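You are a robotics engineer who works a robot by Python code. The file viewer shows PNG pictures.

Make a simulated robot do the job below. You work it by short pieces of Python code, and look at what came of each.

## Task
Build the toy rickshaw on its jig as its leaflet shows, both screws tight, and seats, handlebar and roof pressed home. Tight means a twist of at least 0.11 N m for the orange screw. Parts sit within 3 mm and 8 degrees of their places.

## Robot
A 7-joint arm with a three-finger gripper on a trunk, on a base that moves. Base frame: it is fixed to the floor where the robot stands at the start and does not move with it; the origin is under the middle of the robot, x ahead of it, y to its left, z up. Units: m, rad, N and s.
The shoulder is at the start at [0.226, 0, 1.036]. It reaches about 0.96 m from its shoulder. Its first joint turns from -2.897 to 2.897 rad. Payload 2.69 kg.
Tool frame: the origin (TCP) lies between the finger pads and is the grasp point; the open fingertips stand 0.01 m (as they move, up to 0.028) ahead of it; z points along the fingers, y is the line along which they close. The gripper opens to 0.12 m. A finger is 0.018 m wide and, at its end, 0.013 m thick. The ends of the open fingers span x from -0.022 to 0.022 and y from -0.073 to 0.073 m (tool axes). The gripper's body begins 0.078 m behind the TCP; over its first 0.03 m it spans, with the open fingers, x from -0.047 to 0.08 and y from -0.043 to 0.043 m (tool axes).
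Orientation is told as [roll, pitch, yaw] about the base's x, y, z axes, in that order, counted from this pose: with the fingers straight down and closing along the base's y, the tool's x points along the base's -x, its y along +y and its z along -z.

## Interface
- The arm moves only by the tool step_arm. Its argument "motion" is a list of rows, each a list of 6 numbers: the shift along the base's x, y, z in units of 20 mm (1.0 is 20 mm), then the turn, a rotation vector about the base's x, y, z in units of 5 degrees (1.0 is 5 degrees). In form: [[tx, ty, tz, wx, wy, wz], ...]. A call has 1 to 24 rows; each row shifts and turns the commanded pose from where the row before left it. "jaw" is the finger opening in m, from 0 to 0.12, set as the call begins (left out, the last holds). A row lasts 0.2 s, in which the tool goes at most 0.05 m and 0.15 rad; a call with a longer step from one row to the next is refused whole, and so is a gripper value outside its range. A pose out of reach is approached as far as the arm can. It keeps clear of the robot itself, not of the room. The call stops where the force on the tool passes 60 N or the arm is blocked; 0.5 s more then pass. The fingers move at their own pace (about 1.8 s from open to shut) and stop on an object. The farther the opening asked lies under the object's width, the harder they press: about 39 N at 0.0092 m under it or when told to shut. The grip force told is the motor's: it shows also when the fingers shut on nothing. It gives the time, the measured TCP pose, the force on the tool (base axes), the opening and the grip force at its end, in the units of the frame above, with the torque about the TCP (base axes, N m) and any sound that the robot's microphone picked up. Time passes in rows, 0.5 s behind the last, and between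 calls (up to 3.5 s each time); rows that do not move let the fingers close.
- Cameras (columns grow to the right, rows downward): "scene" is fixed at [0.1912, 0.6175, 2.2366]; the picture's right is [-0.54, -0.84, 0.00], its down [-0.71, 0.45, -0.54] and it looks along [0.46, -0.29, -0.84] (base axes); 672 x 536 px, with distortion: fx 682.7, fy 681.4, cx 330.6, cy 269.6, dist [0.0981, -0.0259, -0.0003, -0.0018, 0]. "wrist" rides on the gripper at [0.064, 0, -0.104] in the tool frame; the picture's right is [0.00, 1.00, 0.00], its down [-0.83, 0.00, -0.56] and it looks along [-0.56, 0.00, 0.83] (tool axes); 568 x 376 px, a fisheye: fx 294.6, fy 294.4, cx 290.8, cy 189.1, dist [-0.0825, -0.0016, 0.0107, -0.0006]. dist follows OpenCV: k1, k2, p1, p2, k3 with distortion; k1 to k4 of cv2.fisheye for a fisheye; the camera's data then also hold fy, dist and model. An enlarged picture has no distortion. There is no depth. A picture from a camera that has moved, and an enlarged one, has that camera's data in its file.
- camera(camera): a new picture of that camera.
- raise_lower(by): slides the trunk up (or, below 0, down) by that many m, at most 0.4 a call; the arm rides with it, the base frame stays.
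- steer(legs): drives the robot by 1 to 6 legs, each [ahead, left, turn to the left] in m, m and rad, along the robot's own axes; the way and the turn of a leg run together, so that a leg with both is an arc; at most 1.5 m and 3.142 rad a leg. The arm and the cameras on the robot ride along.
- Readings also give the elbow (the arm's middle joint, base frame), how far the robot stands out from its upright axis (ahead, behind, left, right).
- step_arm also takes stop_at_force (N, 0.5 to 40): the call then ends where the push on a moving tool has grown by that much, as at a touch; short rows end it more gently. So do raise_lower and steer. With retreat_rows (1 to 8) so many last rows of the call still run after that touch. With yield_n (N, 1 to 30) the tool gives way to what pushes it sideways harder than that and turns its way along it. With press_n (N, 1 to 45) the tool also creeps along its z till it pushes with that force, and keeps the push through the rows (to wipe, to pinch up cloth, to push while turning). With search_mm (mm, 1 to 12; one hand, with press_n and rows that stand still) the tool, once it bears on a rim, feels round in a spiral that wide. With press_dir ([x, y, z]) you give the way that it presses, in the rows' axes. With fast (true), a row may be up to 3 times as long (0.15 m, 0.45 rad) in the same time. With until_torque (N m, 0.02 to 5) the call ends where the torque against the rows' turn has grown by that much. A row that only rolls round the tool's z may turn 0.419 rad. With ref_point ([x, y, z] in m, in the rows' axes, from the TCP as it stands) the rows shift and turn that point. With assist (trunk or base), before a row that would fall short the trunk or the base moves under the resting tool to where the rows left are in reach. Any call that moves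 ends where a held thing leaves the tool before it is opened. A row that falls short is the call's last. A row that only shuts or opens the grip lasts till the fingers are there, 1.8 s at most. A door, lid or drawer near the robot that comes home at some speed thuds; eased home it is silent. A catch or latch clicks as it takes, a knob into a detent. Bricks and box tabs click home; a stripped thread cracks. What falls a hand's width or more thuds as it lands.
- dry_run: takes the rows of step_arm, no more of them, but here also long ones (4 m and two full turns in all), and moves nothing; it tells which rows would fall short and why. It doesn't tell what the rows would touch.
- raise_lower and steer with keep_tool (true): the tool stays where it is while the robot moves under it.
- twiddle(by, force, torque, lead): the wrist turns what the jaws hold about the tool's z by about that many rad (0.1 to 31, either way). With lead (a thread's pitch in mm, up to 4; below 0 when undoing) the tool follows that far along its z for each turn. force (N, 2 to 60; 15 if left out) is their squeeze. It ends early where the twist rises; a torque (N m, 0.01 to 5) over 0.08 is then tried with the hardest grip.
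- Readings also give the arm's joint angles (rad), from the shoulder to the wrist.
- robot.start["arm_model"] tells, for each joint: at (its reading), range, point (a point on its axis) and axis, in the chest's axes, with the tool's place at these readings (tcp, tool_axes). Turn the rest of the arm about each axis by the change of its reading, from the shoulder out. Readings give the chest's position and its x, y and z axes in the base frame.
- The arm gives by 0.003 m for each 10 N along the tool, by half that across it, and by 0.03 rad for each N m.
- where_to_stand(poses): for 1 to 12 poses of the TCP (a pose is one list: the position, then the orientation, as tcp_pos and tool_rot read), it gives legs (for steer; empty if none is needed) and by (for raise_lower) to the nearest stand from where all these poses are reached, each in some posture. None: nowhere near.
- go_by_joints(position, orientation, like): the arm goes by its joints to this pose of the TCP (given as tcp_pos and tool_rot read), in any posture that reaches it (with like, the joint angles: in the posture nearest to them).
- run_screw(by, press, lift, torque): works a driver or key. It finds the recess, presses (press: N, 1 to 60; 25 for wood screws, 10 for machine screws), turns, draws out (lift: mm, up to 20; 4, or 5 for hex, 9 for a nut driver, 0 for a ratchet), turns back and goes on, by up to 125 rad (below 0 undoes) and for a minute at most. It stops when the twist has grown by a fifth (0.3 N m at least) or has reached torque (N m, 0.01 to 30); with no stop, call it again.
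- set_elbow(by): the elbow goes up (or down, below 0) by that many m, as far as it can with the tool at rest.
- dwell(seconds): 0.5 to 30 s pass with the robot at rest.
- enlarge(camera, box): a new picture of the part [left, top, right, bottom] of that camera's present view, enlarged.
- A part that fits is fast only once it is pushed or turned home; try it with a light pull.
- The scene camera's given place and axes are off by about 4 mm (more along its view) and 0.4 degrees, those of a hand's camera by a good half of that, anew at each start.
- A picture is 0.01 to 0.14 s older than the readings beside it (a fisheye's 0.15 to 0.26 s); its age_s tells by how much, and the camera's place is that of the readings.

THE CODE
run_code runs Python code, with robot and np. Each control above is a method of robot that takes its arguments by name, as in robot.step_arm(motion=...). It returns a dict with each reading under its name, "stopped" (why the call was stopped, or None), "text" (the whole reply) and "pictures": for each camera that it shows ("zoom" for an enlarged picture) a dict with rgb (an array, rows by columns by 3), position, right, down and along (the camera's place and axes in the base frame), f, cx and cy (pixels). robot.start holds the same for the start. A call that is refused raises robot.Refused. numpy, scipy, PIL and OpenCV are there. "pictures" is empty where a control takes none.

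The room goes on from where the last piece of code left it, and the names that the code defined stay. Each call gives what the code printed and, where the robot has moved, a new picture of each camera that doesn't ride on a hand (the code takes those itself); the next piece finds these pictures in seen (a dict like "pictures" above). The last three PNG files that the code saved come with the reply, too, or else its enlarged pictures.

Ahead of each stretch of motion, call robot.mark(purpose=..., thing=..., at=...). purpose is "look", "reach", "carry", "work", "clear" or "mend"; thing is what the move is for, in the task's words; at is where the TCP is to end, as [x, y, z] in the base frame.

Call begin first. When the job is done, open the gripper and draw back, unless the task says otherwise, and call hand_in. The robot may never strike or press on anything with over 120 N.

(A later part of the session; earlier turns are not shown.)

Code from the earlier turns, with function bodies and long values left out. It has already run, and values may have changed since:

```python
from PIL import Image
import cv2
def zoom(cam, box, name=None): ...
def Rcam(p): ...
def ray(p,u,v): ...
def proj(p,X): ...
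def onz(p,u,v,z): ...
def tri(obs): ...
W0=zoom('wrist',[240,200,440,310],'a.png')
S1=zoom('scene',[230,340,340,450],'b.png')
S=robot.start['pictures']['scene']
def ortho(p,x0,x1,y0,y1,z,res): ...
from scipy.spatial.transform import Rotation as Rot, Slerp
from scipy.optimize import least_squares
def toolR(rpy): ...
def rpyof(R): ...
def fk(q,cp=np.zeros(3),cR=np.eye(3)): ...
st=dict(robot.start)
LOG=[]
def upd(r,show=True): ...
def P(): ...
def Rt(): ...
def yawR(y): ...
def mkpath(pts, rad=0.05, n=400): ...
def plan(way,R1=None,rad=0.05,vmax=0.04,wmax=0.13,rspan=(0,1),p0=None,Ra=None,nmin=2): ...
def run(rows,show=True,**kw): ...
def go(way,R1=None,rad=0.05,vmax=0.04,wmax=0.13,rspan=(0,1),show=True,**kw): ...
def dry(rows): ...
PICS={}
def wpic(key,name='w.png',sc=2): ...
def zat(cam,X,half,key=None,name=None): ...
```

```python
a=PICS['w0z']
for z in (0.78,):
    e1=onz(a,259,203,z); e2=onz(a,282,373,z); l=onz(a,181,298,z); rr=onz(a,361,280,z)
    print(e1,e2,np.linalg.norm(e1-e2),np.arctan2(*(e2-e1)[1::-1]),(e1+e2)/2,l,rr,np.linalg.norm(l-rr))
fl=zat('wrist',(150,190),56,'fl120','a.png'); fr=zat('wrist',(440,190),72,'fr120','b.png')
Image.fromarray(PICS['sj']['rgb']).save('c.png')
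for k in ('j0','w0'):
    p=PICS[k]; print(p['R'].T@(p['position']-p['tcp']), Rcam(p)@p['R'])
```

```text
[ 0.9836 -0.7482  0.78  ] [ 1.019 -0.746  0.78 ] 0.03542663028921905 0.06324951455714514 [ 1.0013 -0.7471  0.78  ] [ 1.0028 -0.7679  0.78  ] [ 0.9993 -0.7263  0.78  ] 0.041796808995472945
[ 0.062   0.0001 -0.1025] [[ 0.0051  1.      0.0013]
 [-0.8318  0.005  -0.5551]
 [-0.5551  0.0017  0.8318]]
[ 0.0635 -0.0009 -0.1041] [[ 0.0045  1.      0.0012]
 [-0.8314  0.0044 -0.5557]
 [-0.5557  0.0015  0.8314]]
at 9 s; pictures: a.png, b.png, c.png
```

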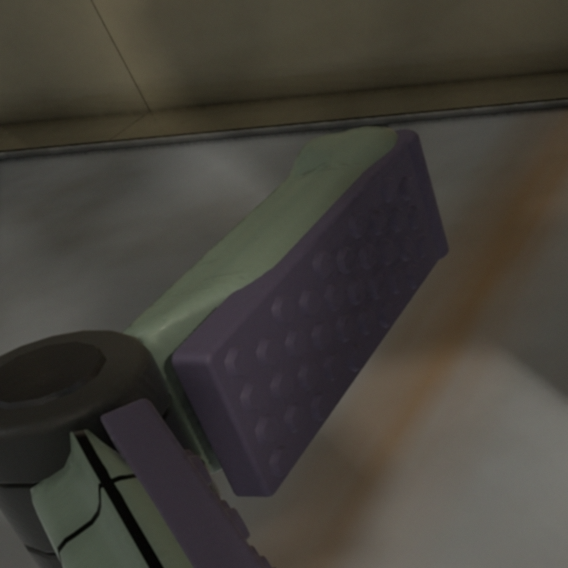

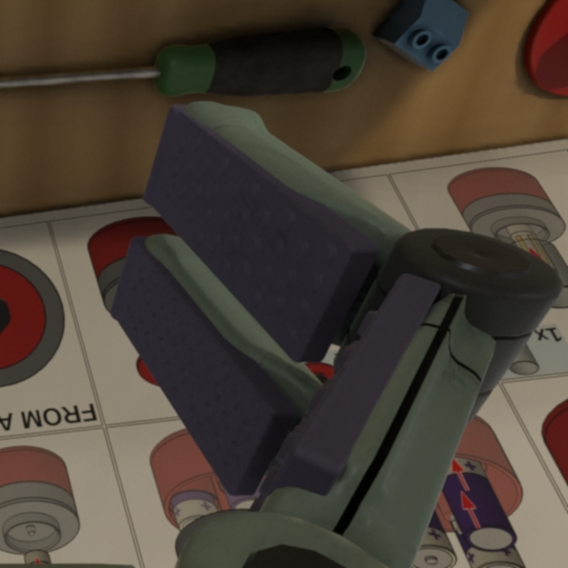

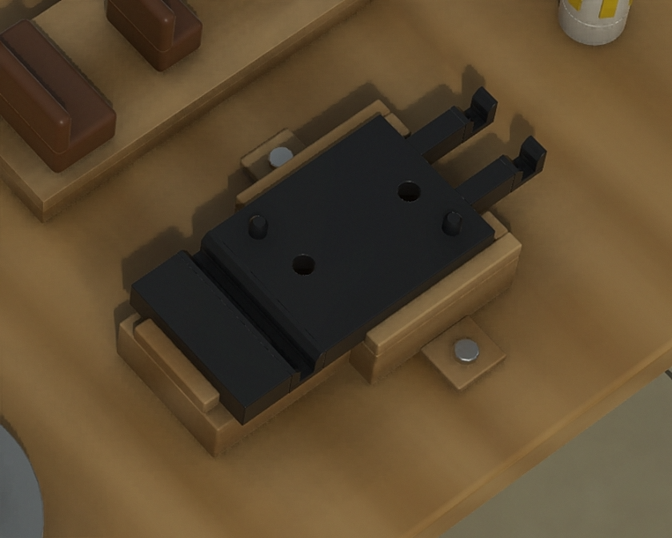

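```python
CAM_t=np.array([0.0635,-0.0003,-0.1038]); CAM_R=np.array([[0.0047,1,0.0012],[-0.8315,0.0046,-0.5555],[-0.5555,0.0016,0.8315]])
u_,s_,vt_=np.linalg.svd(CAM_R); CAM_R=u_@vt_
def intool(z,full):
    # picture z (zoom) expressed in the tool frame, using the full picture taken at the same rest
    Rw=Rcam(full).T@CAM_R  # tool->base
    q=dict(z); q['position']=CAM_t.copy()
    M=Rcam(z)@Rw; q['right'],q['down'],q['along']=M
    return q
def onplane(p,u,v,n,c):
    o,d=ray(p,u,v); n=np.array(n,float); return o+d*(c-n@o)/(n@d)
fl=intool(PICS['fl120'],PICS['w0']); fr=intool(PICS['fr120'],PICS['w0'])
for uv in [(417,131),(449,253),(211,361),(271,497)]: print('L',onplane(fl,*uv,[0,1,0],-0.06))
for uv in [(171,105),(144,202),(132,239),(110,313),(353,251),(297,364),(228,496)]: print('R',onplane(fr,*uv,[0,1,0],0.06))
J=PICS['j0all'];SJ=PICS['sj']
for n,a,b in [('h1',(199.5,334),(409,191)),('h2',(344.5,322),(303.5,264)),('bolt',(226,157),(466,349)),('bolt2',(254,422),(280,156)),('pin1',(185,282),(452,216)),('pin2',(359,382),(257,220)),('cRN',(504,222),(241,406)),('cRF',(500,391),(131,288)),('cFF',(173,416),(382,114)),('cFN',(149,247),(496,235)),('forkN',(45,298),(546,150)),('forkF',(64,390),(481,87))]:
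    print(n,tri([(J,*a),(SJ,*b)]))
```

```text
L [ 0.0048 -0.06    0.0186]
L [-0.014  -0.06    0.0185]
L [ 0.0057 -0.06   -0.031 ]
L [-0.0114 -0.06   -0.0311]
R [0.0216 0.06   0.0113]
R [0.004  0.06   0.0107]
R [-0.0038  0.06    0.0111]
R [-0.0206  0.06    0.0111]
R [ 0.0223  0.06   -0.0358]
R [ 0.0062  0.06   -0.0358]
R [-0.0186  0.06   -0.0353]
h1 (array([ 0.8088, -0.0221,  0.8141]), [0.0012945919584244358, 0.001294591958424304])
h2 (array([0.8068, 0.0257, 0.8083]), [0.0012175060283773997, 0.001217506028377076])
bolt (array([ 0.7597, -0.0145,  0.7794]), [0.0025973077290645965, 0.0025973077290647475])
bolt2 (array([ 0.8595, -0.0049,  0.7819]), [5.68157699564879e-05, 5.681576995626466e-05])
pin1 (array([ 0.7888, -0.0258,  0.8206]), [0.0009815171018764323, 0.000981517101876322])
pin2 (array([0.8276, 0.0312, 0.813 ]), [0.00013317011155963366, 0.00013317011155926711])
cRN (array([0.7747, 0.0759, 0.8015]), [0.001670300796776586, 0.0016703007967767518])
cRF (array([0.8346, 0.0816, 0.8026]), [0.0012388470664078477, 0.0012388470664078848])
cFF (array([ 0.8382, -0.0318,  0.8175]), [0.00043083684538161723, 0.0004308368453815484])
cFN (array([ 0.7785, -0.0376,  0.8134]), [0.00251895487029103, 0.0025189548702908263])
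forkN (array([ 0.792 , -0.0695,  0.8245]), [0.0016966511159625926, 0.0016966511159625366])
forkF (array([ 0.8259, -0.0669,  0.8228]), [0.0005525721922207691, 0.0005525721922209881])
at 9 s; pictures: none, as the robot has not moved
```

```python
for z in (0.79,):
  for n,a,b in [('h1',(199.5,334),(409,191)),('h2',(344.5,322),(303.5,264)),('cRN',(504,222),(241,406)),('cRF',(500,391),(131,288)),('cFF',(173,416),(382,114)),('cFN',(149,247),(496,235))]:
    print(n,onz(J,*a,z),onz(SJ,*b,z))
print(onz(PICS['j0z'],152.5,337.5,.79),onz(PICS['j0z'],348,321,.79))
print(onz(PICS['j0'],543/2-.25,272/2-.25,.79),onz(PICS['j0'],616.5/2-.25,267/2-.25,.79))
for k in ('j0all','j0z','fl120','fr120','w0z','d0'): print(k,{a:b for a,b in PICS[k].items() if a not in('rgb','R','tcp')})
print(ray(PICS['fl120'],417,131)[1],ray(PICS['w0'],168.5,150)[1])
print(ray(PICS['fr120'],171,105)[1],ray(PICS['w0'],423,126.5)[1])
```

```text
h1 [ 0.8206 -0.0238  0.79  ] [ 0.8178 -0.0327  0.79  ]
h2 [0.8159 0.027  0.79  ] [0.8134 0.0183 0.79  ]
cRN [0.7802 0.0786 0.79  ] [0.7776 0.0716 0.79  ]
cRF [0.8422 0.0844 0.79  ] [0.8389 0.0771 0.79  ]
cFF [ 0.853  -0.0346  0.79  ] [ 0.8503 -0.0442  0.79  ]
cFN [ 0.7893 -0.0398  0.79  ] [ 0.7854 -0.0484  0.79  ]
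[ 0.8204 -0.024   0.79  ] [0.8156 0.0268 0.79  ]
[ 0.819  -0.0246  0.79  ] [0.815 0.026 0.79 ]
j0all {'position': array([0.6583, 0.0017, 1.1641]), 'right': array([-0.0051,  1.    , -0.0003]), 'down': array([0.8324, 0.0044, 0.5543]), 'along': array([ 0.5543,  0.0025, -0.8324]), 'f': 1140.9, 'cx': 274.0, 'cy': 539.7, 'age_s': 0.211, 'cam': 'wrist'}
j0z {'position': array([0.6583, 0.0017, 1.1641]), 'right': array([-0.0051,  1.    , -0.0003]), 'down': array([0.8324, 0.0044, 0.5543]), 'along': array([ 0.5543,  0.0025, -0.8324]), 'f': 1539.1, 'cx': 253.6, 'cy': 615.7, 'age_s': 0.211, 'cam': 'wrist'}
fl120 {'position': array([ 0.9504, -0.697 ,  1.1634]), 'right': array([ 0.0065,  1.    , -0.0002]), 'down': array([ 0.8314, -0.0053,  0.5557]), 'along': array([ 0.5557, -0.0038, -0.8314]), 'f': 1023.8, 'cx': 873.1, 'cy': 279.6, 'age_s': 0.205, 'cam': 'wrist'}
fr120 {'position': array([ 0.9504, -0.697 ,  1.1634]), 'right': array([ 0.0065,  1.    , -0.0002]), 'down': array([ 0.8314, -0.0053,  0.5557]), 'along': array([ 0.5557, -0.0038, -0.8314]), 'f': 726.2, 'cx': -196.3, 'cy': 280.5, 'age_s': 0.205, 'cam': 'wrist'}
w0z {'position': array([ 0.9504, -0.697 ,  1.1634]), 'right': array([ 0.0065,  1.    , -0.0002]), 'down': array([ 0.8314, -0.0053,  0.5557]), 'along': array([ 0.5557, -0.0038, -0.8314]), 'f': 1511.6, 'cx': 487.1, 'cy': 1032.4, 'age_s': 0.205, 'cam': 'wrist'}
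d0 {'position': array([ 0.9504, -0.697 ,  1.1634]), 'right': array([ 0.0065,  1.    , -0.0002]), 'down': array([ 0.8314, -0.0053,  0.5557]), 'along': array([ 0.5557, -0.0038, -0.8314]), 'f': 713.1, 'cx': -145.9, 'cy': 550.3, 'age_s': 0.205, 'cam': 'wrist'}
[ 0.3913 -0.4061 -0.8258] [ 0.3908 -0.411  -0.8236]
[ 0.3123  0.439  -0.8425] [ 0.3156  0.4368 -0.8424]
at 9 s; pictures: none, as the robot has not moved
```

```python
print('ele TR',onz(PICS['d0'],293,211,1.0))
LEAF={'rick':np.array([[0.870,0.678,0.76],[0.905,0.259,0.76],[1.033,0.691,1.003],[1.071,0.266,1.003]]),
      'ele':np.array([[0.789,-0.212,0.76],[0.823,-0.632,0.76],[0.955,-0.203,1.003],[0.992,-0.628,1.003]]),
      'lan':np.array([[1.131,-0.241,0.76],[1.18,-0.655,0.76],[1.30,-0.23,1.003],[1.35,-0.645,1.003]])}
def leafpts(k):
    c=LEAF[k]; a=np.linspace(0,1,43)[:,None,None]; b=np.linspace(0,1,31)[None,:,None]
    return ((1-b)*((1-a)*c[0]+a*c[1])+b*((1-a)*c[2]+a*c[3])).reshape(-1,3)
def segd(Pn,a,b):
    t=np.clip((Pn-a)@(b-a)/((b-a)@(b-a)),0,1); return np.linalg.norm(Pn-a-t[:,None]*(b-a),axis=1).min()
def clear(q=None,cp=None,cR=None):
    q=np.array(st['joint angles']) if q is None else q
    cp=np.array(st['chest position']) if cp is None else cp; cR=np.array(st['chest axes']).T if cR is None else cR
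    t,R,pts=fk(q,cp,cR)
    return {k:[round(float(segd(leafpts(k),a,b)),3) for a,b in((pts[1],pts[3]),(pts[3],pts[4]),(pts[4],pts[5]),(pts[5],t))] for k in LEAF}
robot.mark(purpose='reach',thing='front wheel',at=[1.0,-0.749,0.813])
r=go([[1.003,-0.749,1.03],[1.0,-0.749,0.89]],yawR(1.634),rad=0.06,jaw=0.045)
print(clear())
wpic('w1','w.png'); zat('wrist',[1.01,-0.735,0.78],75,'w1z','a.png');
```

```text
ele TR [ 0.9749 -0.6054  1.    ]
t: 12.8
tcp_pos: [0.9997, -0.7492, 0.8898]
tool_rot: [0.002, 0.002, 1.631]
force: [0.2, -0.1, -0.2]
moment: [0.01, 0.02, -0.01]
finger_gap: 0.0448
grip_force: 0.2
joint angles: [-0.838, 1.874, 1.573, 1.84, -1.864, -1.489, -2.634]
elbow: [0.7757, -0.4632, 1.1438]
joints allow a turn about the tool's z of: [5.585, -0.349]
trunk travel left (down, up): [-0.614, 0.0]
robot x, y, heading: [0.2917, -0.6928, -0.012]
stands out: [0.758, 0.306, 0.306, 0.306]
chest position: [0.42, -0.6922, 1.0378]
chest axes: [[0.9999, -0.0109, 0.0], [0.0109, 0.9999, 0.0], [0.0, 0.0, 1.0]]
{'rick': [0.797, 0.797, 0.846, 1.011], 'ele': [0.244, 0.183, 0.143, 0.121], 'lan': [0.529, 0.463, 0.37, 0.241]}
at 13 s; pictures: scene, w.png, a.png
```

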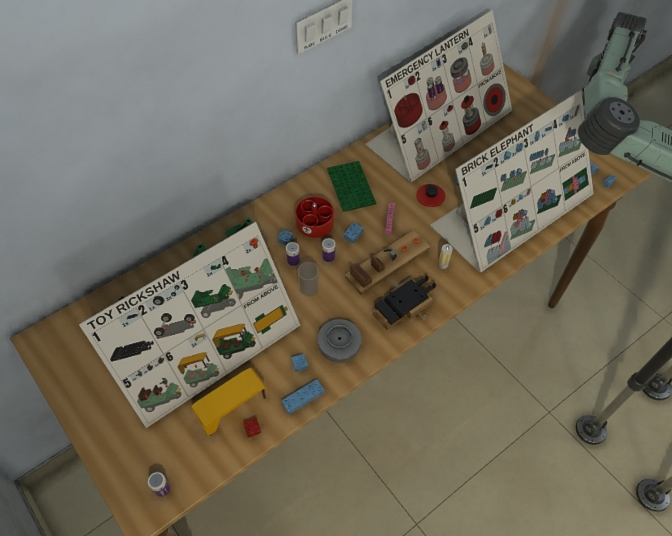

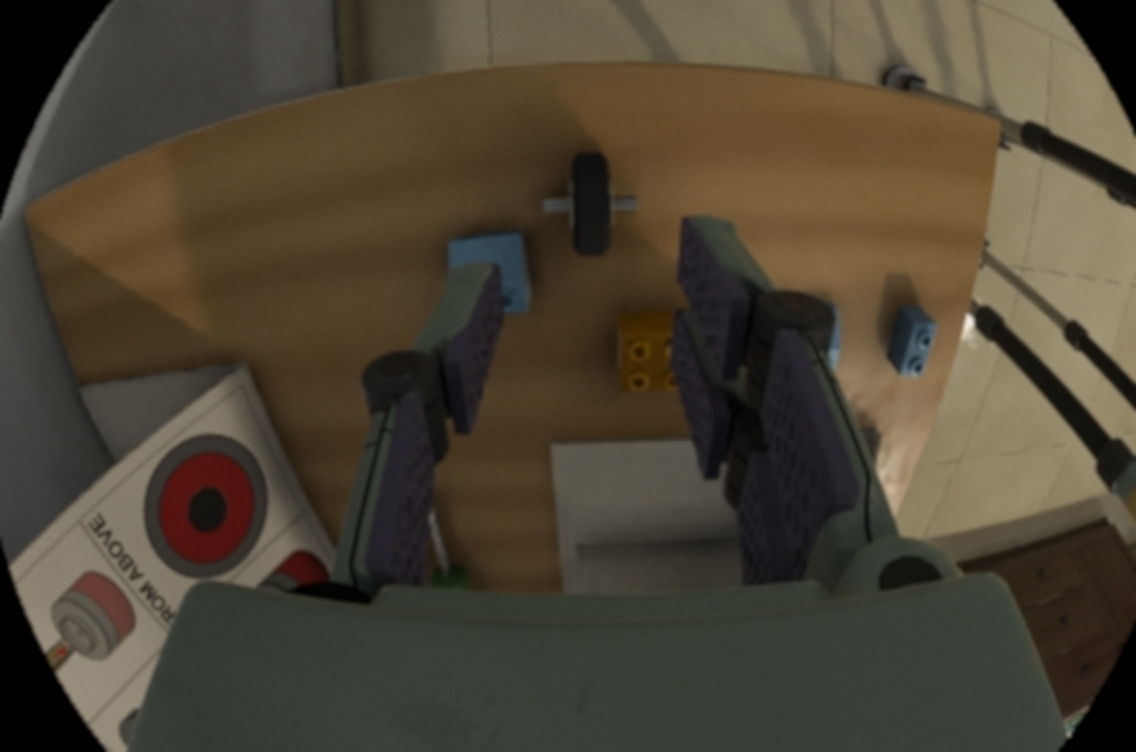

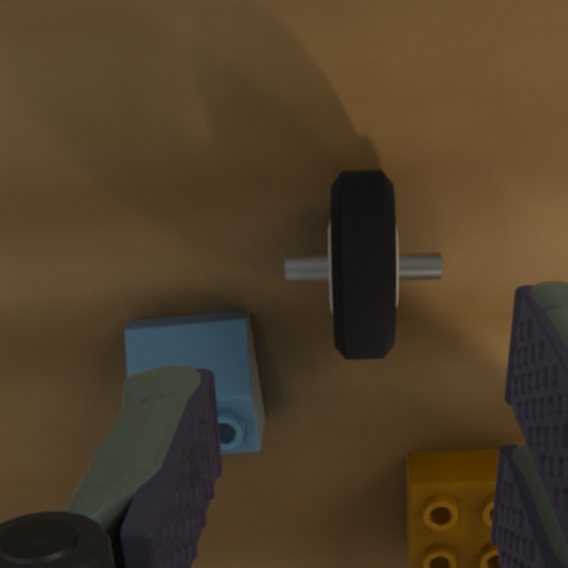

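```python
p=PICS['w1']; print(p['position'],p['R'].T@(p['position']-p['tcp']), Rcam(p)@p['R'])
zat('wrist',(296,165),80,'f45','a.png');
zat('wrist',(105,240),60,'w1lan','b.png');
Image.fromarray(cv2.resize(PICS['w0']['rgb'][0:260,220:480],None,fx=4,fy=4,interpolation=cv2.INTER_CUBIC)).save('c.png')
for n,a,b in [('axN',(259,203),(441,265.5)),('axF',(282,373),(285,269)),('stud',(460,436),(226,433)),('y1',(544,78),(497,514)),('y2',(549,162),(440.5,515))]:
    print(n,tri([(PICS['w0z'],*a),(PICS['w1z'],*b)]))
```

```text
[ 1.0037 -0.8119  0.9941] [ 0.063  -0.     -0.1042] [[ 0.0076  1.     -0.0003]
 [-0.8302  0.0061 -0.5575]
 [-0.5574  0.0044  0.8302]]
axN (array([ 0.9808, -0.7491,  0.7828]), [0.0029358383094705755, 0.002935838309470251])
axF (array([ 1.0155, -0.7464,  0.7831]), [0.0030038153771364292, 0.0030038153771366066])
stud (array([ 1.0294, -0.7048,  0.7826]), [0.003507741887704589, 0.003507741887704796])
y1 (array([ 0.958 , -0.6861,  0.7826]), [0.002611720678191929, 0.0026117206781918253])
y2 (array([ 0.9731, -0.6848,  0.7828]), [0.003033932224976491, 0.0030339322249763757])
at 13 s; pictures: a.png, b.png, c.png
```

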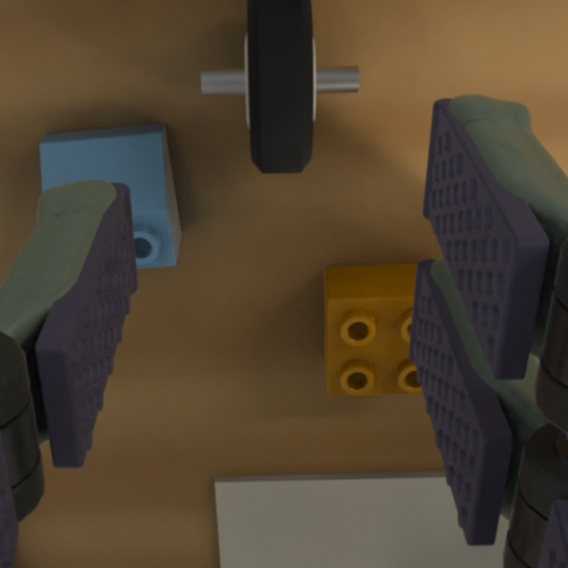

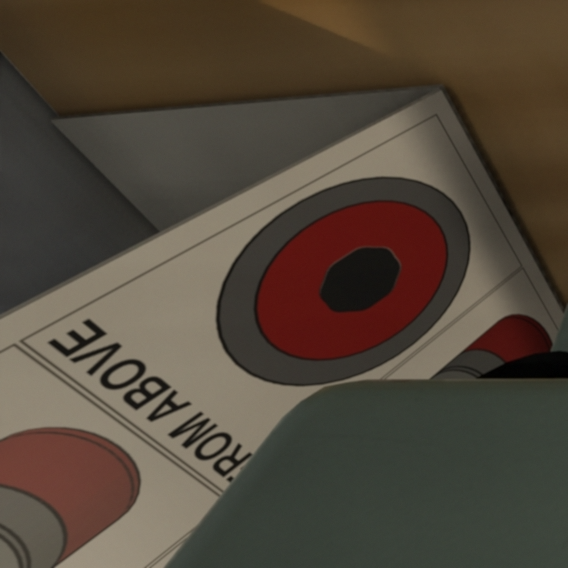

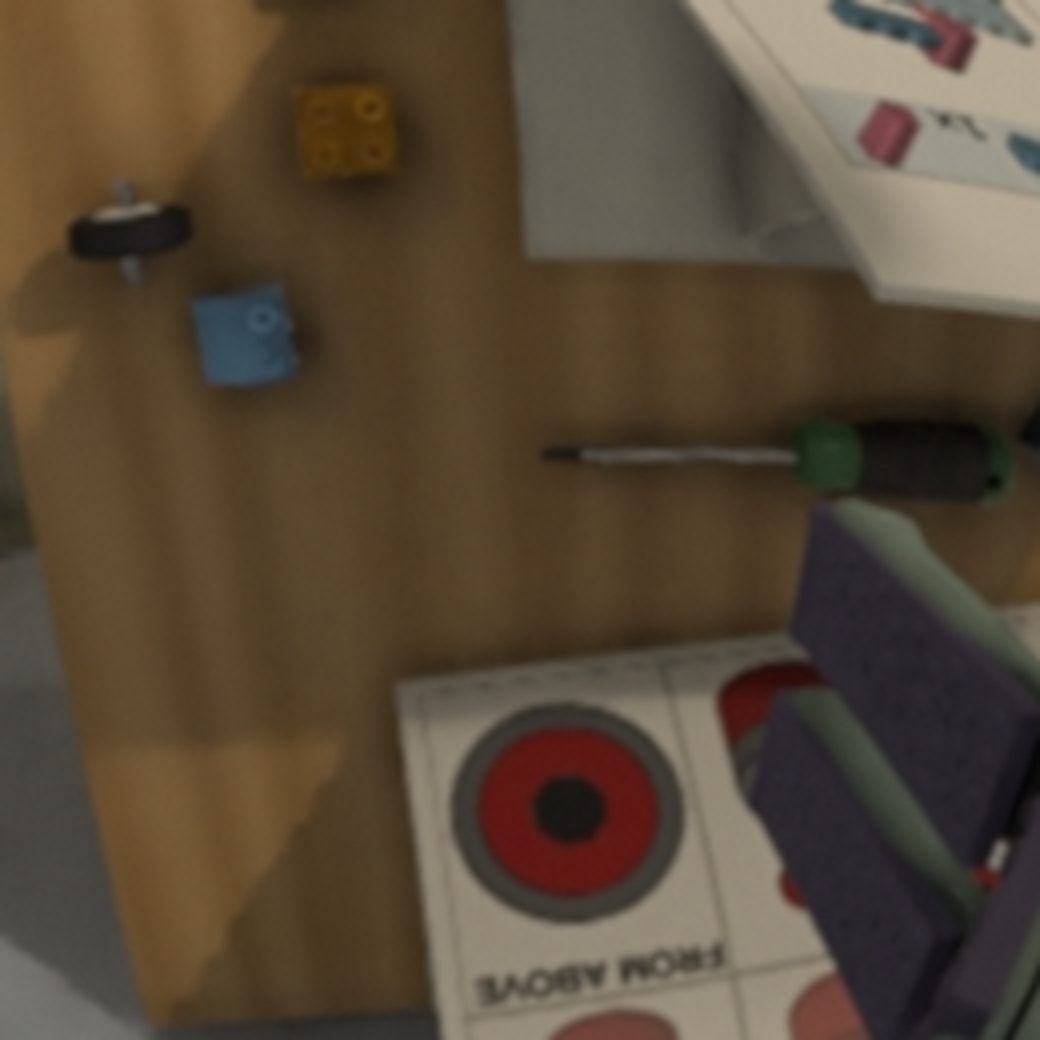

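```python
PICS['W0']=W0; W0['cam']='wrist'; PICS['S1']=S1; S1['cam']='scene'; PICS['S']=dict(S,cam='scene')
for k in('j0','w0','w1'): PICS[k]['cam']='wrist'
def mount():
    global CAM_t,CAM_R
    ts=[];Rs=[];seen_=set()
    for k,p in PICS.items():
        if p.get('cam','wrist')=='wrist' and 'tcp' in p and tuple(p['position']) not in seen_:
            seen_.add(tuple(p['position'])); ts.append(p['R'].T@(p['position']-p['tcp'])); Rs.append(Rcam(p)@p['R'])
    CAM_t=np.mean(ts,0); CAM_R=Rot.from_matrix(Rs).mean().as_matrix(); return CAM_t,np.std(ts,0),len(ts)
print(mount())
CAL=np.zeros(12)
def toolpose(p):
    R=Rcam(p).T@CAM_R; return p['position']-R@CAM_t,R
def cor(p,cal=None):
    if isinstance(p,str): p=PICS[p]
    cal=CAL if cal is None else cal; q=dict(p)
    if p.get('cam','wrist')=='wrist':
        t,R=toolpose(p); q['position']=p['position']+R@cal[:3]; M=Rcam(p)@Rot.from_rotvec(R@cal[3:6]).as_matrix().T
    else:
        q['position']=p['position']+cal[6:9]; M=Rcam(p)@Rot.from_rotvec(cal[9:12]).as_matrix().T
    q['right'],q['down'],q['along']=M; return q
def tcam(p,cal=None):
    if isinstance(p,str): p=PICS[p]
    cal=CAL if cal is None else cal; q=dict(p); q['position']=CAM_t+cal[:3]
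    q['right'],q['down'],q['along']=CAM_R@Rot.from_rotvec(cal[3:6]).as_matrix().T; return q
OBS={
'axN':[('w0z',259,203),('w1z',441,265.5)],'axF':[('w0z',282,373),('w1z',285,269)],
'stud_b':[('w0z',460,436),('f45',141,248)],'stud_y1':[('w0z',544,78),('f45',418,329.5)],'stud_y2':[('w0z',549,162),('f45',358.5,330.5)],
'foot':[('d0',17,217),('f45',215,481)],
'lanc':[('w0',220+570.5/4-.5,810/4-.5),('w1lan',360.5,279),('S',494,99.5)],
'lank':[('w0',220+420.5/4-.5,700.5/4-.5),('w1lan',436,115)],
'h1':[('j0z',152.5,337.5),('sj',409,191)],'h2':[('j0z',348,321),('sj',303.5,264)],'bolt':[('j0z',188.5,101),('sj',466,349)],
'stud_1':[('W0',208,211),('S1',357,326)],'stud_2':[('W0',82,213),('S1',505,236)],'stud_3':[('W0',207,230),('S1',339,298),('r0',122,172)][:2],
'stud_r1':[('W0',345,208),('S1',196,426),('r0',283,166)],'stud_r2':[('W0',368,212),('S1',162,438),('r0',307,171)],
}
OBS['stud_1'].append(('r0',124,172)); OBS['stud_3'].append(('r0',108,201))
FING=[('fl120',417,131,.009,-.06,0),('fl120',449,253,-.009,-.06,0),('fr120',171,105,.022,.06,0),('fr120',144,202,.004,.06,0),('fr120',132,239,-.004,.06,0),('fr120',110,313,-.022,.06,0),
('f45',130,185,.009,-.0224,1),('f45',138,288,-.009,-.0224,1),('f45',433,101,.022,.0224,1),('f45',422,215,.004,.0224,1),('f45',417,262,-.004,.0224,1),('f45',408,355,-.022,.0224,1)]
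SAMEZ=[lambda n:n.startswith('stud'),lambda n:n in('h1','h2')]
def BA(verbose=True):
    global CAL,PTS
    names=list(OBS); X0=np.array([tri([(cor(k),u,v) for k,u,v in OBS[n]])[0] for n in names]); nf=max(f[5] for f in FING)+1
    def res(x):
        cal=x[:12]; fz=x[12:12+nf]; ins=x[12+nf]; X=x[13+nf:].reshape(-1,3); out=[]
        C={k:cor(k,cal) for k in {o[0] for n in names for o in OBS[n]}}
        for n,Xi in zip(names,X):
            for k,u,v in OBS[n]:
                p=C[k]; dist=np.linalg.norm(Xi-p['position']); sg=np.hypot(1.0 if 'model' not in p else 0.5,0.0003*p['f']/dist)
                out+=list((proj(p,Xi)[0]-[u,v])/sg)
        for k,u,v,fx,fy,i in FING:
            out+=list((proj(tcam(k,cal),[fx,fy+np.sign(fy)*ins,fz[i]])[0]-[u,v])/3.0)
        for f in SAMEZ:
            zz=np.array([Xi[2] for n,Xi in zip(names,X) if f(n)]); out+=list((zz-zz.mean())/0.0003)
        out+=list(cal/np.array([.003]*3+[.005]*3+[.006]*3+[.007]*3)); out+=[(fz[0]-0.010)/0.001,ins/0.0007]
        return np.array(out)
    s=least_squares(res,np.r_[CAL,[0.01]+[0.026]*(nf-1),0,X0.ravel()],loss='soft_l1',x_scale=0.001)
    CAL=s.x[:12]; PTS=dict(zip(names,s.x[13+nf:].reshape(-1,3)))
    sd=np.sqrt(np.diag(np.linalg.inv(s.jac.T@s.jac)))
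    print('cal',CAL,'\nsd',sd[:12],'\ntipz,ins',s.x[12:13+nf],'rms',np.sqrt(np.mean(s.fun**2)))
    if verbose:
        for n in names: print(n,PTS[n],np.round(np.array(tri([(cor(k),u,v) for k,u,v in OBS[n]])[1])*1000,1))
    return s
s=BA()
```

```text
(array([ 0.0628, -0.0003, -0.1036]), array([0.0006, 0.0004, 0.0008]), 3)
cal [ 0.0026 -0.0018 -0.0056 -0.0007  0.0065  0.005   0.0018 -0.0004 -0.0003  0.0025  0.0009 -0.0002] 
sd [0.0006 0.0003 0.0012 0.001  0.0019 0.0018 0.0052 0.0047 0.0045 0.003  0.0035 0.0019] 
tipz,ins [0.0103 0.0289 0.0003] rms 0.5406149901430776
axN [ 0.979  -0.751   0.7768] [0. 0.]
axF [ 1.015  -0.7485  0.7787] [0.3 0.3]
stud_b [ 1.0294 -0.706   0.7796] [0. 0.]
stud_y1 [ 0.9556 -0.6863  0.7796] [0. 0.]
stud_y2 [ 0.9715 -0.685   0.7796] [0. 0.]
foot [ 1.0085 -0.6137  0.7595] [0.3 0.3]
lanc [ 1.2037 -0.5931  0.8183] [1.6 1.3 2.4]
lank [ 1.1811 -0.6479  0.772 ] [0.8 0.8]
h1 [ 0.8151 -0.0262  0.795 ] [0.1 0.1]
h2 [0.8106 0.0245 0.795 ] [0. 0.]
bolt [ 0.7624 -0.0168  0.7653] [0.3 0.3]
stud_1 [0.7299 0.3867 0.7794] [0.3 0.3 0.5]
stud_2 [0.7304 0.3065 0.7796] [0.1 0.1]
stud_3 [0.7459 0.3868 0.7795] [0.1 0.2 0.1]
stud_r1 [0.7271 0.4729 0.7797] [0.6 0.6 0.2]
stud_r2 [0.73   0.4884 0.7797] [0.4 0.7 0.3]
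at 13 s; pictures: none, as the robot has not moved
```

```python
def sync():
    p=robot.camera(camera='wrist')['pictures']['wrist']; t,R=toolpose(p)
    MH.append((p['position'],Rcam(p),np.array(LOG[-1]['tcp_pos']),toolR(LOG[-1]['tool_rot'])))
    st['tcp_pos']=t; st['tool_rot']=rpyof(R); return t,rpyof(R)
MH=[]
def wpic(key,name='w.png',sc=2):
    p=robot.camera(camera='wrist')['pictures']['wrist']; p['cam']='wrist'; PICS[key]=p
    if name: Image.fromarray(cv2.resize(p['rgb'],None,fx=sc,fy=sc,interpolation=cv2.INTER_CUBIC)).save(name)
    return p
def grip(j,show=True): return upd(robot.step_arm(motion=[[0]*6],jaw=j),show)
def brief(r): print({k:r.get(k) for k in('stopped','t','tcp_pos','tool_rot','force','moment','finger_gap','grip_force','joint angles','elbow')}, [l for l in r['text'].split('\n') if l.split(':')[0] not in KNOWN])
KNOWN={'t','tcp_pos','tool_rot','force','moment','finger_gap','grip_force','joint angles','elbow',"joints allow a turn about the tool's z of",'trunk travel left (down, up)','robot x, y, heading','stands out','chest position','chest axes'}
print(sync())
r=go([[0.997,-0.7498,0.812]],yawR(np.pi/2+0.069),vmax=0.025,show=False); brief(r); print(sync())
r=grip(0.009,False); brief(r); print(sync())
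zat('wrist',(296,140),70,'w2z','a.png');
```

```text
(array([ 0.9992, -0.7492,  0.8905]), array([0.003 , 0.0003, 1.6328]))
{'stopped': None, 't': 14.2, 'tcp_pos': [0.9956, -0.7511, 0.8278], 'tool_rot': [0.017, 0.006, 1.637], 'force': [-5.9, -1.7, 32.2], 'moment': [-0.15, 0.99, 0.07], 'finger_gap': 0.0464, 'grip_force': 5.1, 'joint angles': [-0.822, 1.799, 1.682, 1.861, -1.784, -1.405, -2.656], 'elbow': [0.7845, -0.4625, 1.1145]} []
(array([ 0.9967, -0.7498,  0.8273]), array([0.0208, 0.0082, 1.6391]))
{'stopped': None, 't': 15.3, 'tcp_pos': [0.9984, -0.7489, 0.8143], 'tool_rot': [-0.004, 0.002, 1.644], 'force': [0.0, 0.4, -0.3], 'moment': [-0.02, -0.01, 0.01], 'finger_gap': 0.009, 'grip_force': 0.1, 'joint angles': [-0.827, 1.792, 1.702, 1.881, -1.744, -1.379, -2.676], 'elbow': [0.7861, -0.4607, 1.1123]} ['mean force: [0.12, 0.24, 5.18]']
(array([ 0.9989, -0.7485,  0.8135]), array([-0.0019,  0.0013,  1.64  ]))
at 16 s; pictures: scene, a.png
```

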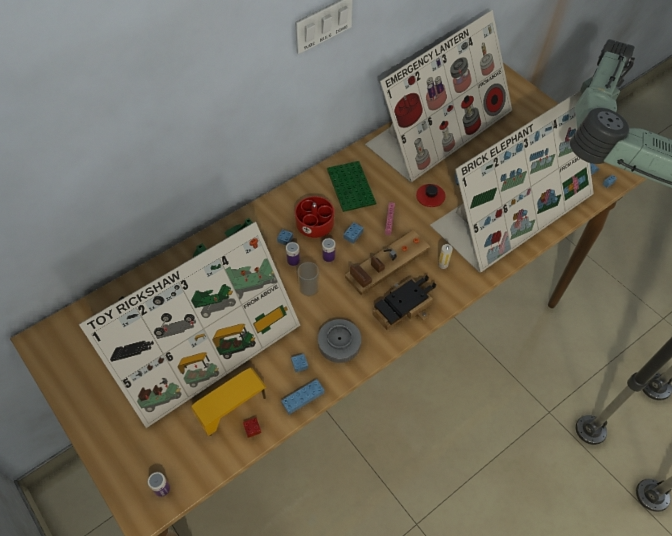

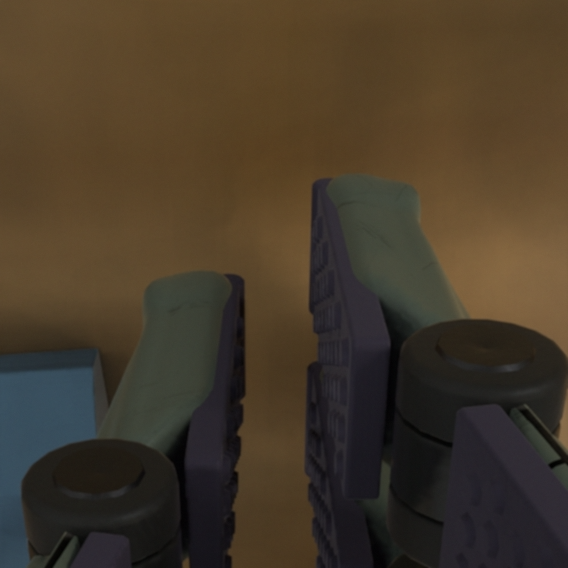

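```python
wpic('w2','w.png'); zoom('scene',[480,60,672,330],'a.png'); print(LOG[-2]['text']); print(LOG[-1]['text'])
```

```text
t: 14.2
tcp_pos: [0.9956, -0.7511, 0.8278]
tool_rot: [0.017, 0.006, 1.637]
force: [-5.9, -1.7, 32.2]
moment: [-0.15, 0.99, 0.07]
finger_gap: 0.0464
grip_force: 5.1
joint angles: [-0.822, 1.799, 1.682, 1.861, -1.784, -1.405, -2.656]
elbow: [0.7845, -0.4625, 1.1145]
joints allow a turn about the tool's z of: [5.585, -0.349]
trunk travel left (down, up): [-0.614, 0.0]
robot x, y, heading: [0.2915, -0.6928, -0.012]
stands out: [0.759, 0.306, 0.307, 0.306]
chest position: [0.4171, -0.692, 1.0377]
chest axes: [[0.9999, -0.011, 0.0026], [0.011, 0.9999, -0.0002], [-0.0026, 0.0002, 1.0]]
t: 15.3
tcp_pos: [0.9984, -0.7489, 0.8143]
tool_rot: [-0.004, 0.002, 1.644]
force: [0.0, 0.4, -0.3]
mean force: [0.12, 0.24, 5.18]
moment: [-0.02, -0.01, 0.01]
finger_gap: 0.009
grip_force: 0.1
joint angles: [-0.827, 1.792, 1.702, 1.881, -1.744, -1.379, -2.676]
elbow: [0.7861, -0.4607, 1.1123]
joints allow a turn about the tool's z of: [5.585, -0.349]
trunk travel left (down, up): [-0.614, 0.0]
robot x, y, heading: [0.2916, -0.6928, -0.012]
stands out: [0.755, 0.306, 0.309, 0.306]
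chest position: [0.4195, -0.6914, 1.0372]
chest axes: [[0.9999, -0.0109, 0.0001], [0.0109, 0.9999, 0.0], [-0.0001, 0.0, 1.0]]
at 16 s; pictures: w.png, a.png
```

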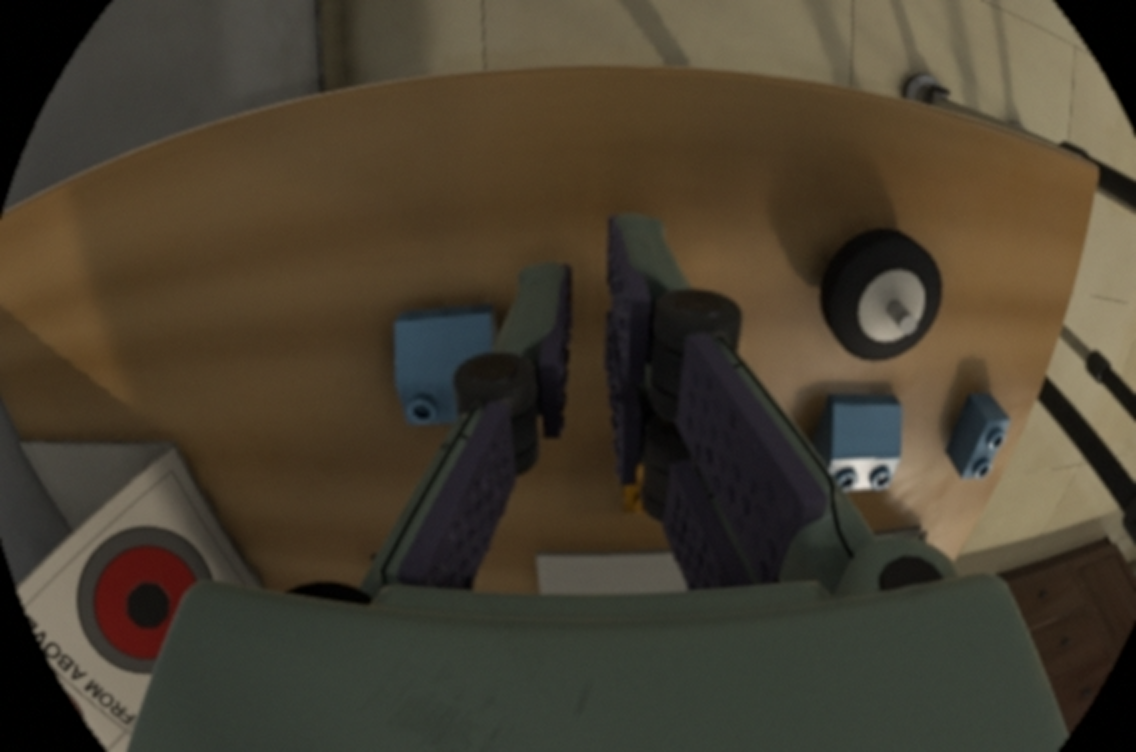

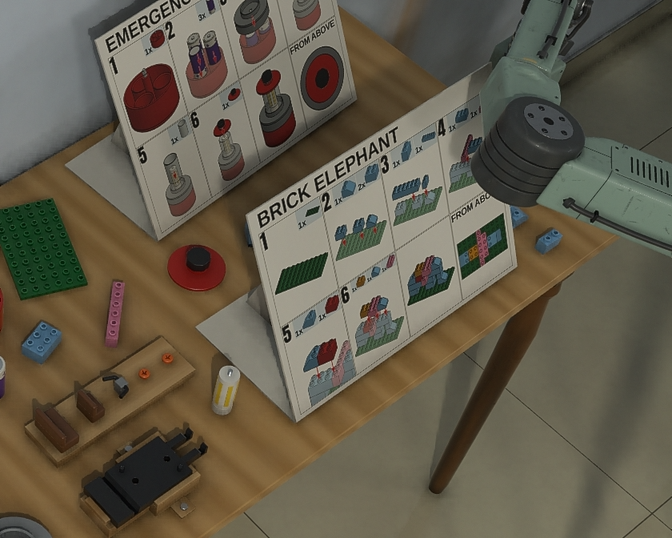

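```python
a=zat('wrist',(441,147),48,'w2wheel','a.png')
print(proj(cor('w2'),PTS['stud_b'])*2, proj(cor('w2'),PTS['foot'])*2,proj(cor('w2'),PTS['lanc'])*2)
print(onz(cor('w2'),441,147,0.773))
for uv in [(845,478),(881,476),(994,438),(982,467)]: print(onz(cor('w2'),uv[0]/2,uv[1]/2,0.7796))
for uv in [(925,338),(915,366)]: print(onz(cor('w1'),uv[0]/2,uv[1]/2,0.7796))
print(np.array(plan([[0.997,-0.7498,0.812]],yawR(np.pi/2+0.069),vmax=0.025,p0=np.array([0.9992,-0.7492,0.8905]),Ra=toolR([0.003,0.0003,1.6328]))))
zat('wrist',(296,165),80,'f9','b.png');
```

```text
[[478.8585 409.3905]] [[542.721 554.389]] [[153.2546 608.1783]]
[ 0.907  -0.7534  0.773 ]
[ 0.8991 -0.6826  0.7796]
[ 0.8825 -0.6833  0.7796]
[ 0.8281 -0.7023  0.7796]
[ 0.826  -0.6866  0.7796]
[ 0.8254 -0.7042  0.7796]
[ 0.8255 -0.6875  0.7796]
[[-0.0138 -0.0038 -0.4906  0.0007 -0.0043  0.01  ]
 [-0.0275 -0.0075 -0.9813  0.0014 -0.0085  0.02  ]
 [-0.0275 -0.0075 -0.9812  0.0014 -0.0085  0.02  ]
 [-0.0275 -0.0075 -0.9813  0.0014 -0.0085  0.02  ]
 [-0.0138 -0.0038 -0.4906  0.0007 -0.0043  0.01  ]]
at 16 s; pictures: a.png, b.png
```

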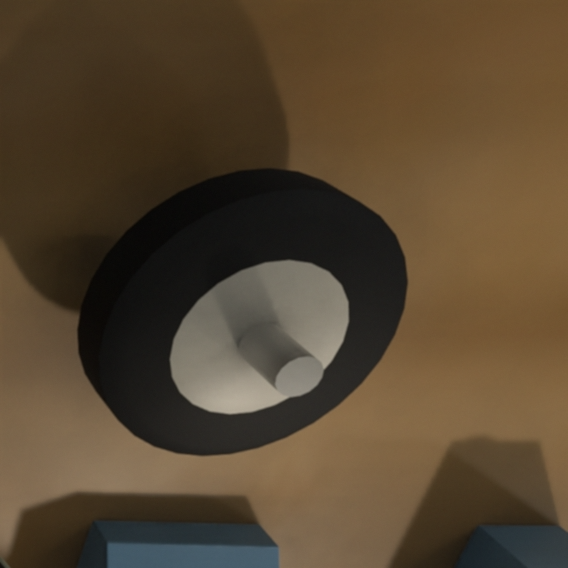

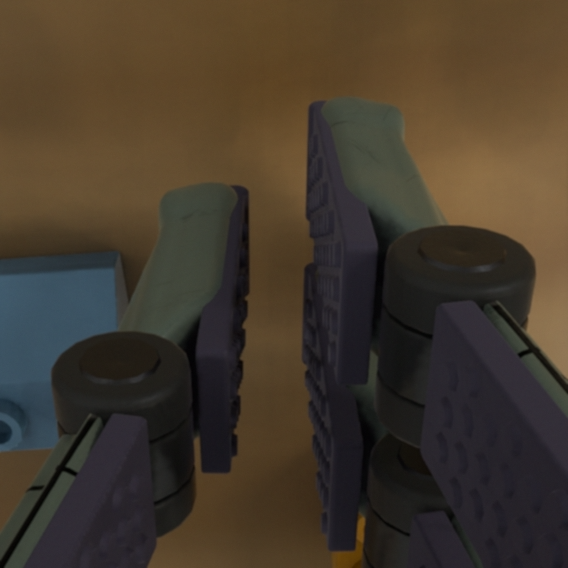

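```python
a=cor('w2wheel'); im=a['rgb'].astype(float)
g=im.mean(2); m=((g>45)).astype(np.uint8)
n_,lab=cv2.connectedComponents(m); mm=(lab==lab[380,230]).astype(np.uint8)
cn=max(cv2.findContours(mm,cv2.RETR_EXTERNAL,cv2.CHAIN_APPROX_NONE)[0],key=len)[:,0,:]
print(len(cn),cn.min(0),cn.max(0))
ZT=0.756
def nrm(t,az): return np.array([np.sin(t)*np.cos(az),np.sin(t)*np.sin(az),np.cos(t)])
def res(x):
    c=x[:3]; n=nrm(x[3],x[4]); h=c+0.008*n; out=[]
    for u,v in cn[::8]: out.append((np.linalg.norm(onplane(a,u,v,n,n@h)-h)-x[5])/0.0003)
    out+=list((proj(a,c+0.018*n)[0]-[299.5,376])/1.0)
    out.append((c[2]-0.018*n[2]-0.0025*np.sin(x[3])-ZT)/0.0002)
    return out
s=least_squares(res,[0.907,-0.753,0.773,0.5,2.5,0.012],loss='soft_l1',x_scale=[.001]*3+[.05,.05,.001]); print(s.x,np.degrees(s.x[3:5]),s.cost)
s2=least_squares(res,[0.907,-0.753,0.773,0.5,-0.5,0.012],loss='soft_l1',x_scale=[.001]*3+[.05,.05,.001]); print(s2.x,np.degrees(s2.x[3:5]),s2.cost)
w=cor('w1z')
for uv in [(331,268),(396,266),(328,268),(399,266),(345,171),(382,170),(347,359),(385,358)]: print(onz(w,*uv,0.7777))
```

```text
477 [169 259] [349 415]
[ 0.895  -0.7456  0.7547 -4.5005  2.5866  0.0147] [-257.8615  148.2005] 40.26144382217035
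[ 0.9074 -0.7533  0.774   0.0029 -0.3782  0.0122] [  0.1638 -21.6721] 15.264922946414185
[ 1.0047 -0.7491  0.7777]
[ 0.9896 -0.7505  0.7777]
[ 1.0054 -0.749   0.7777]
[ 0.9889 -0.7505  0.7777]
[ 1.0027 -0.7706  0.7777]
[ 0.9946 -0.7713  0.7777]
[ 0.9995 -0.727   0.7777]
[ 0.9902 -0.7278  0.7777]
at 16 s; pictures: none, as the robot has not moved
```

```python
def circ(c,n,r,k=48):
    n=np.array(n,float); n/=np.linalg.norm(n); u=np.cross(n,[1,0,0] if abs(n[0])<0.9 else [0,1,0]); u/=np.linalg.norm(u); v=np.cross(n,u)
    t=np.linspace(0,2*np.pi,k); return np.array(c)+r*(np.outer(np.cos(t),u)+np.outer(np.sin(t),v))
def overlay(p,polys,name,sc=2,gamma=0.6,crop=None):
    im=(255*(p['rgb']/255.)**gamma).astype(np.uint8); im=cv2.resize(im,None,fx=sc,fy=sc,interpolation=cv2.INTER_CUBIC)
    for pl in polys:
        uv=(proj(p,pl)+0.5)*sc-0.5
        if len(uv)==1: cv2.drawMarker(im,tuple(np.round(uv[0]).astype(int).tolist()),(0,255,255),cv2.MARKER_CROSS,10,1)
        else: cv2.polylines(im,[np.round(uv*16).astype(np.int32)],False,(255,0,255),1,cv2.LINE_AA,4)
    if crop: im=im[int(crop[1]*sc):int(crop[3]*sc),int(crop[0]*sc):int(crop[2]*sc)]
    Image.fromarray(im).save(name)
def wheelmodel(c,n):
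    c=np.array(c);n=np.array(n,float)
    return [circ(c+s*h*n,n,r) for s in(1,-1) for h,r in((0.018,0.0025),(0.008,0.0122),(0.0045,0.0217))]
overlay(a,wheelmodel(s2.x[:3],[0,0,1]),'a.png',1.5)
overlay(cor('j0fork'),[],'b.png',2,0.5); overlay(cor('sj'),[],'c.png',4,0.5,crop=(360,60,580,260))
```

```text
at 16 s; pictures: a.png, b.png, c.png
```

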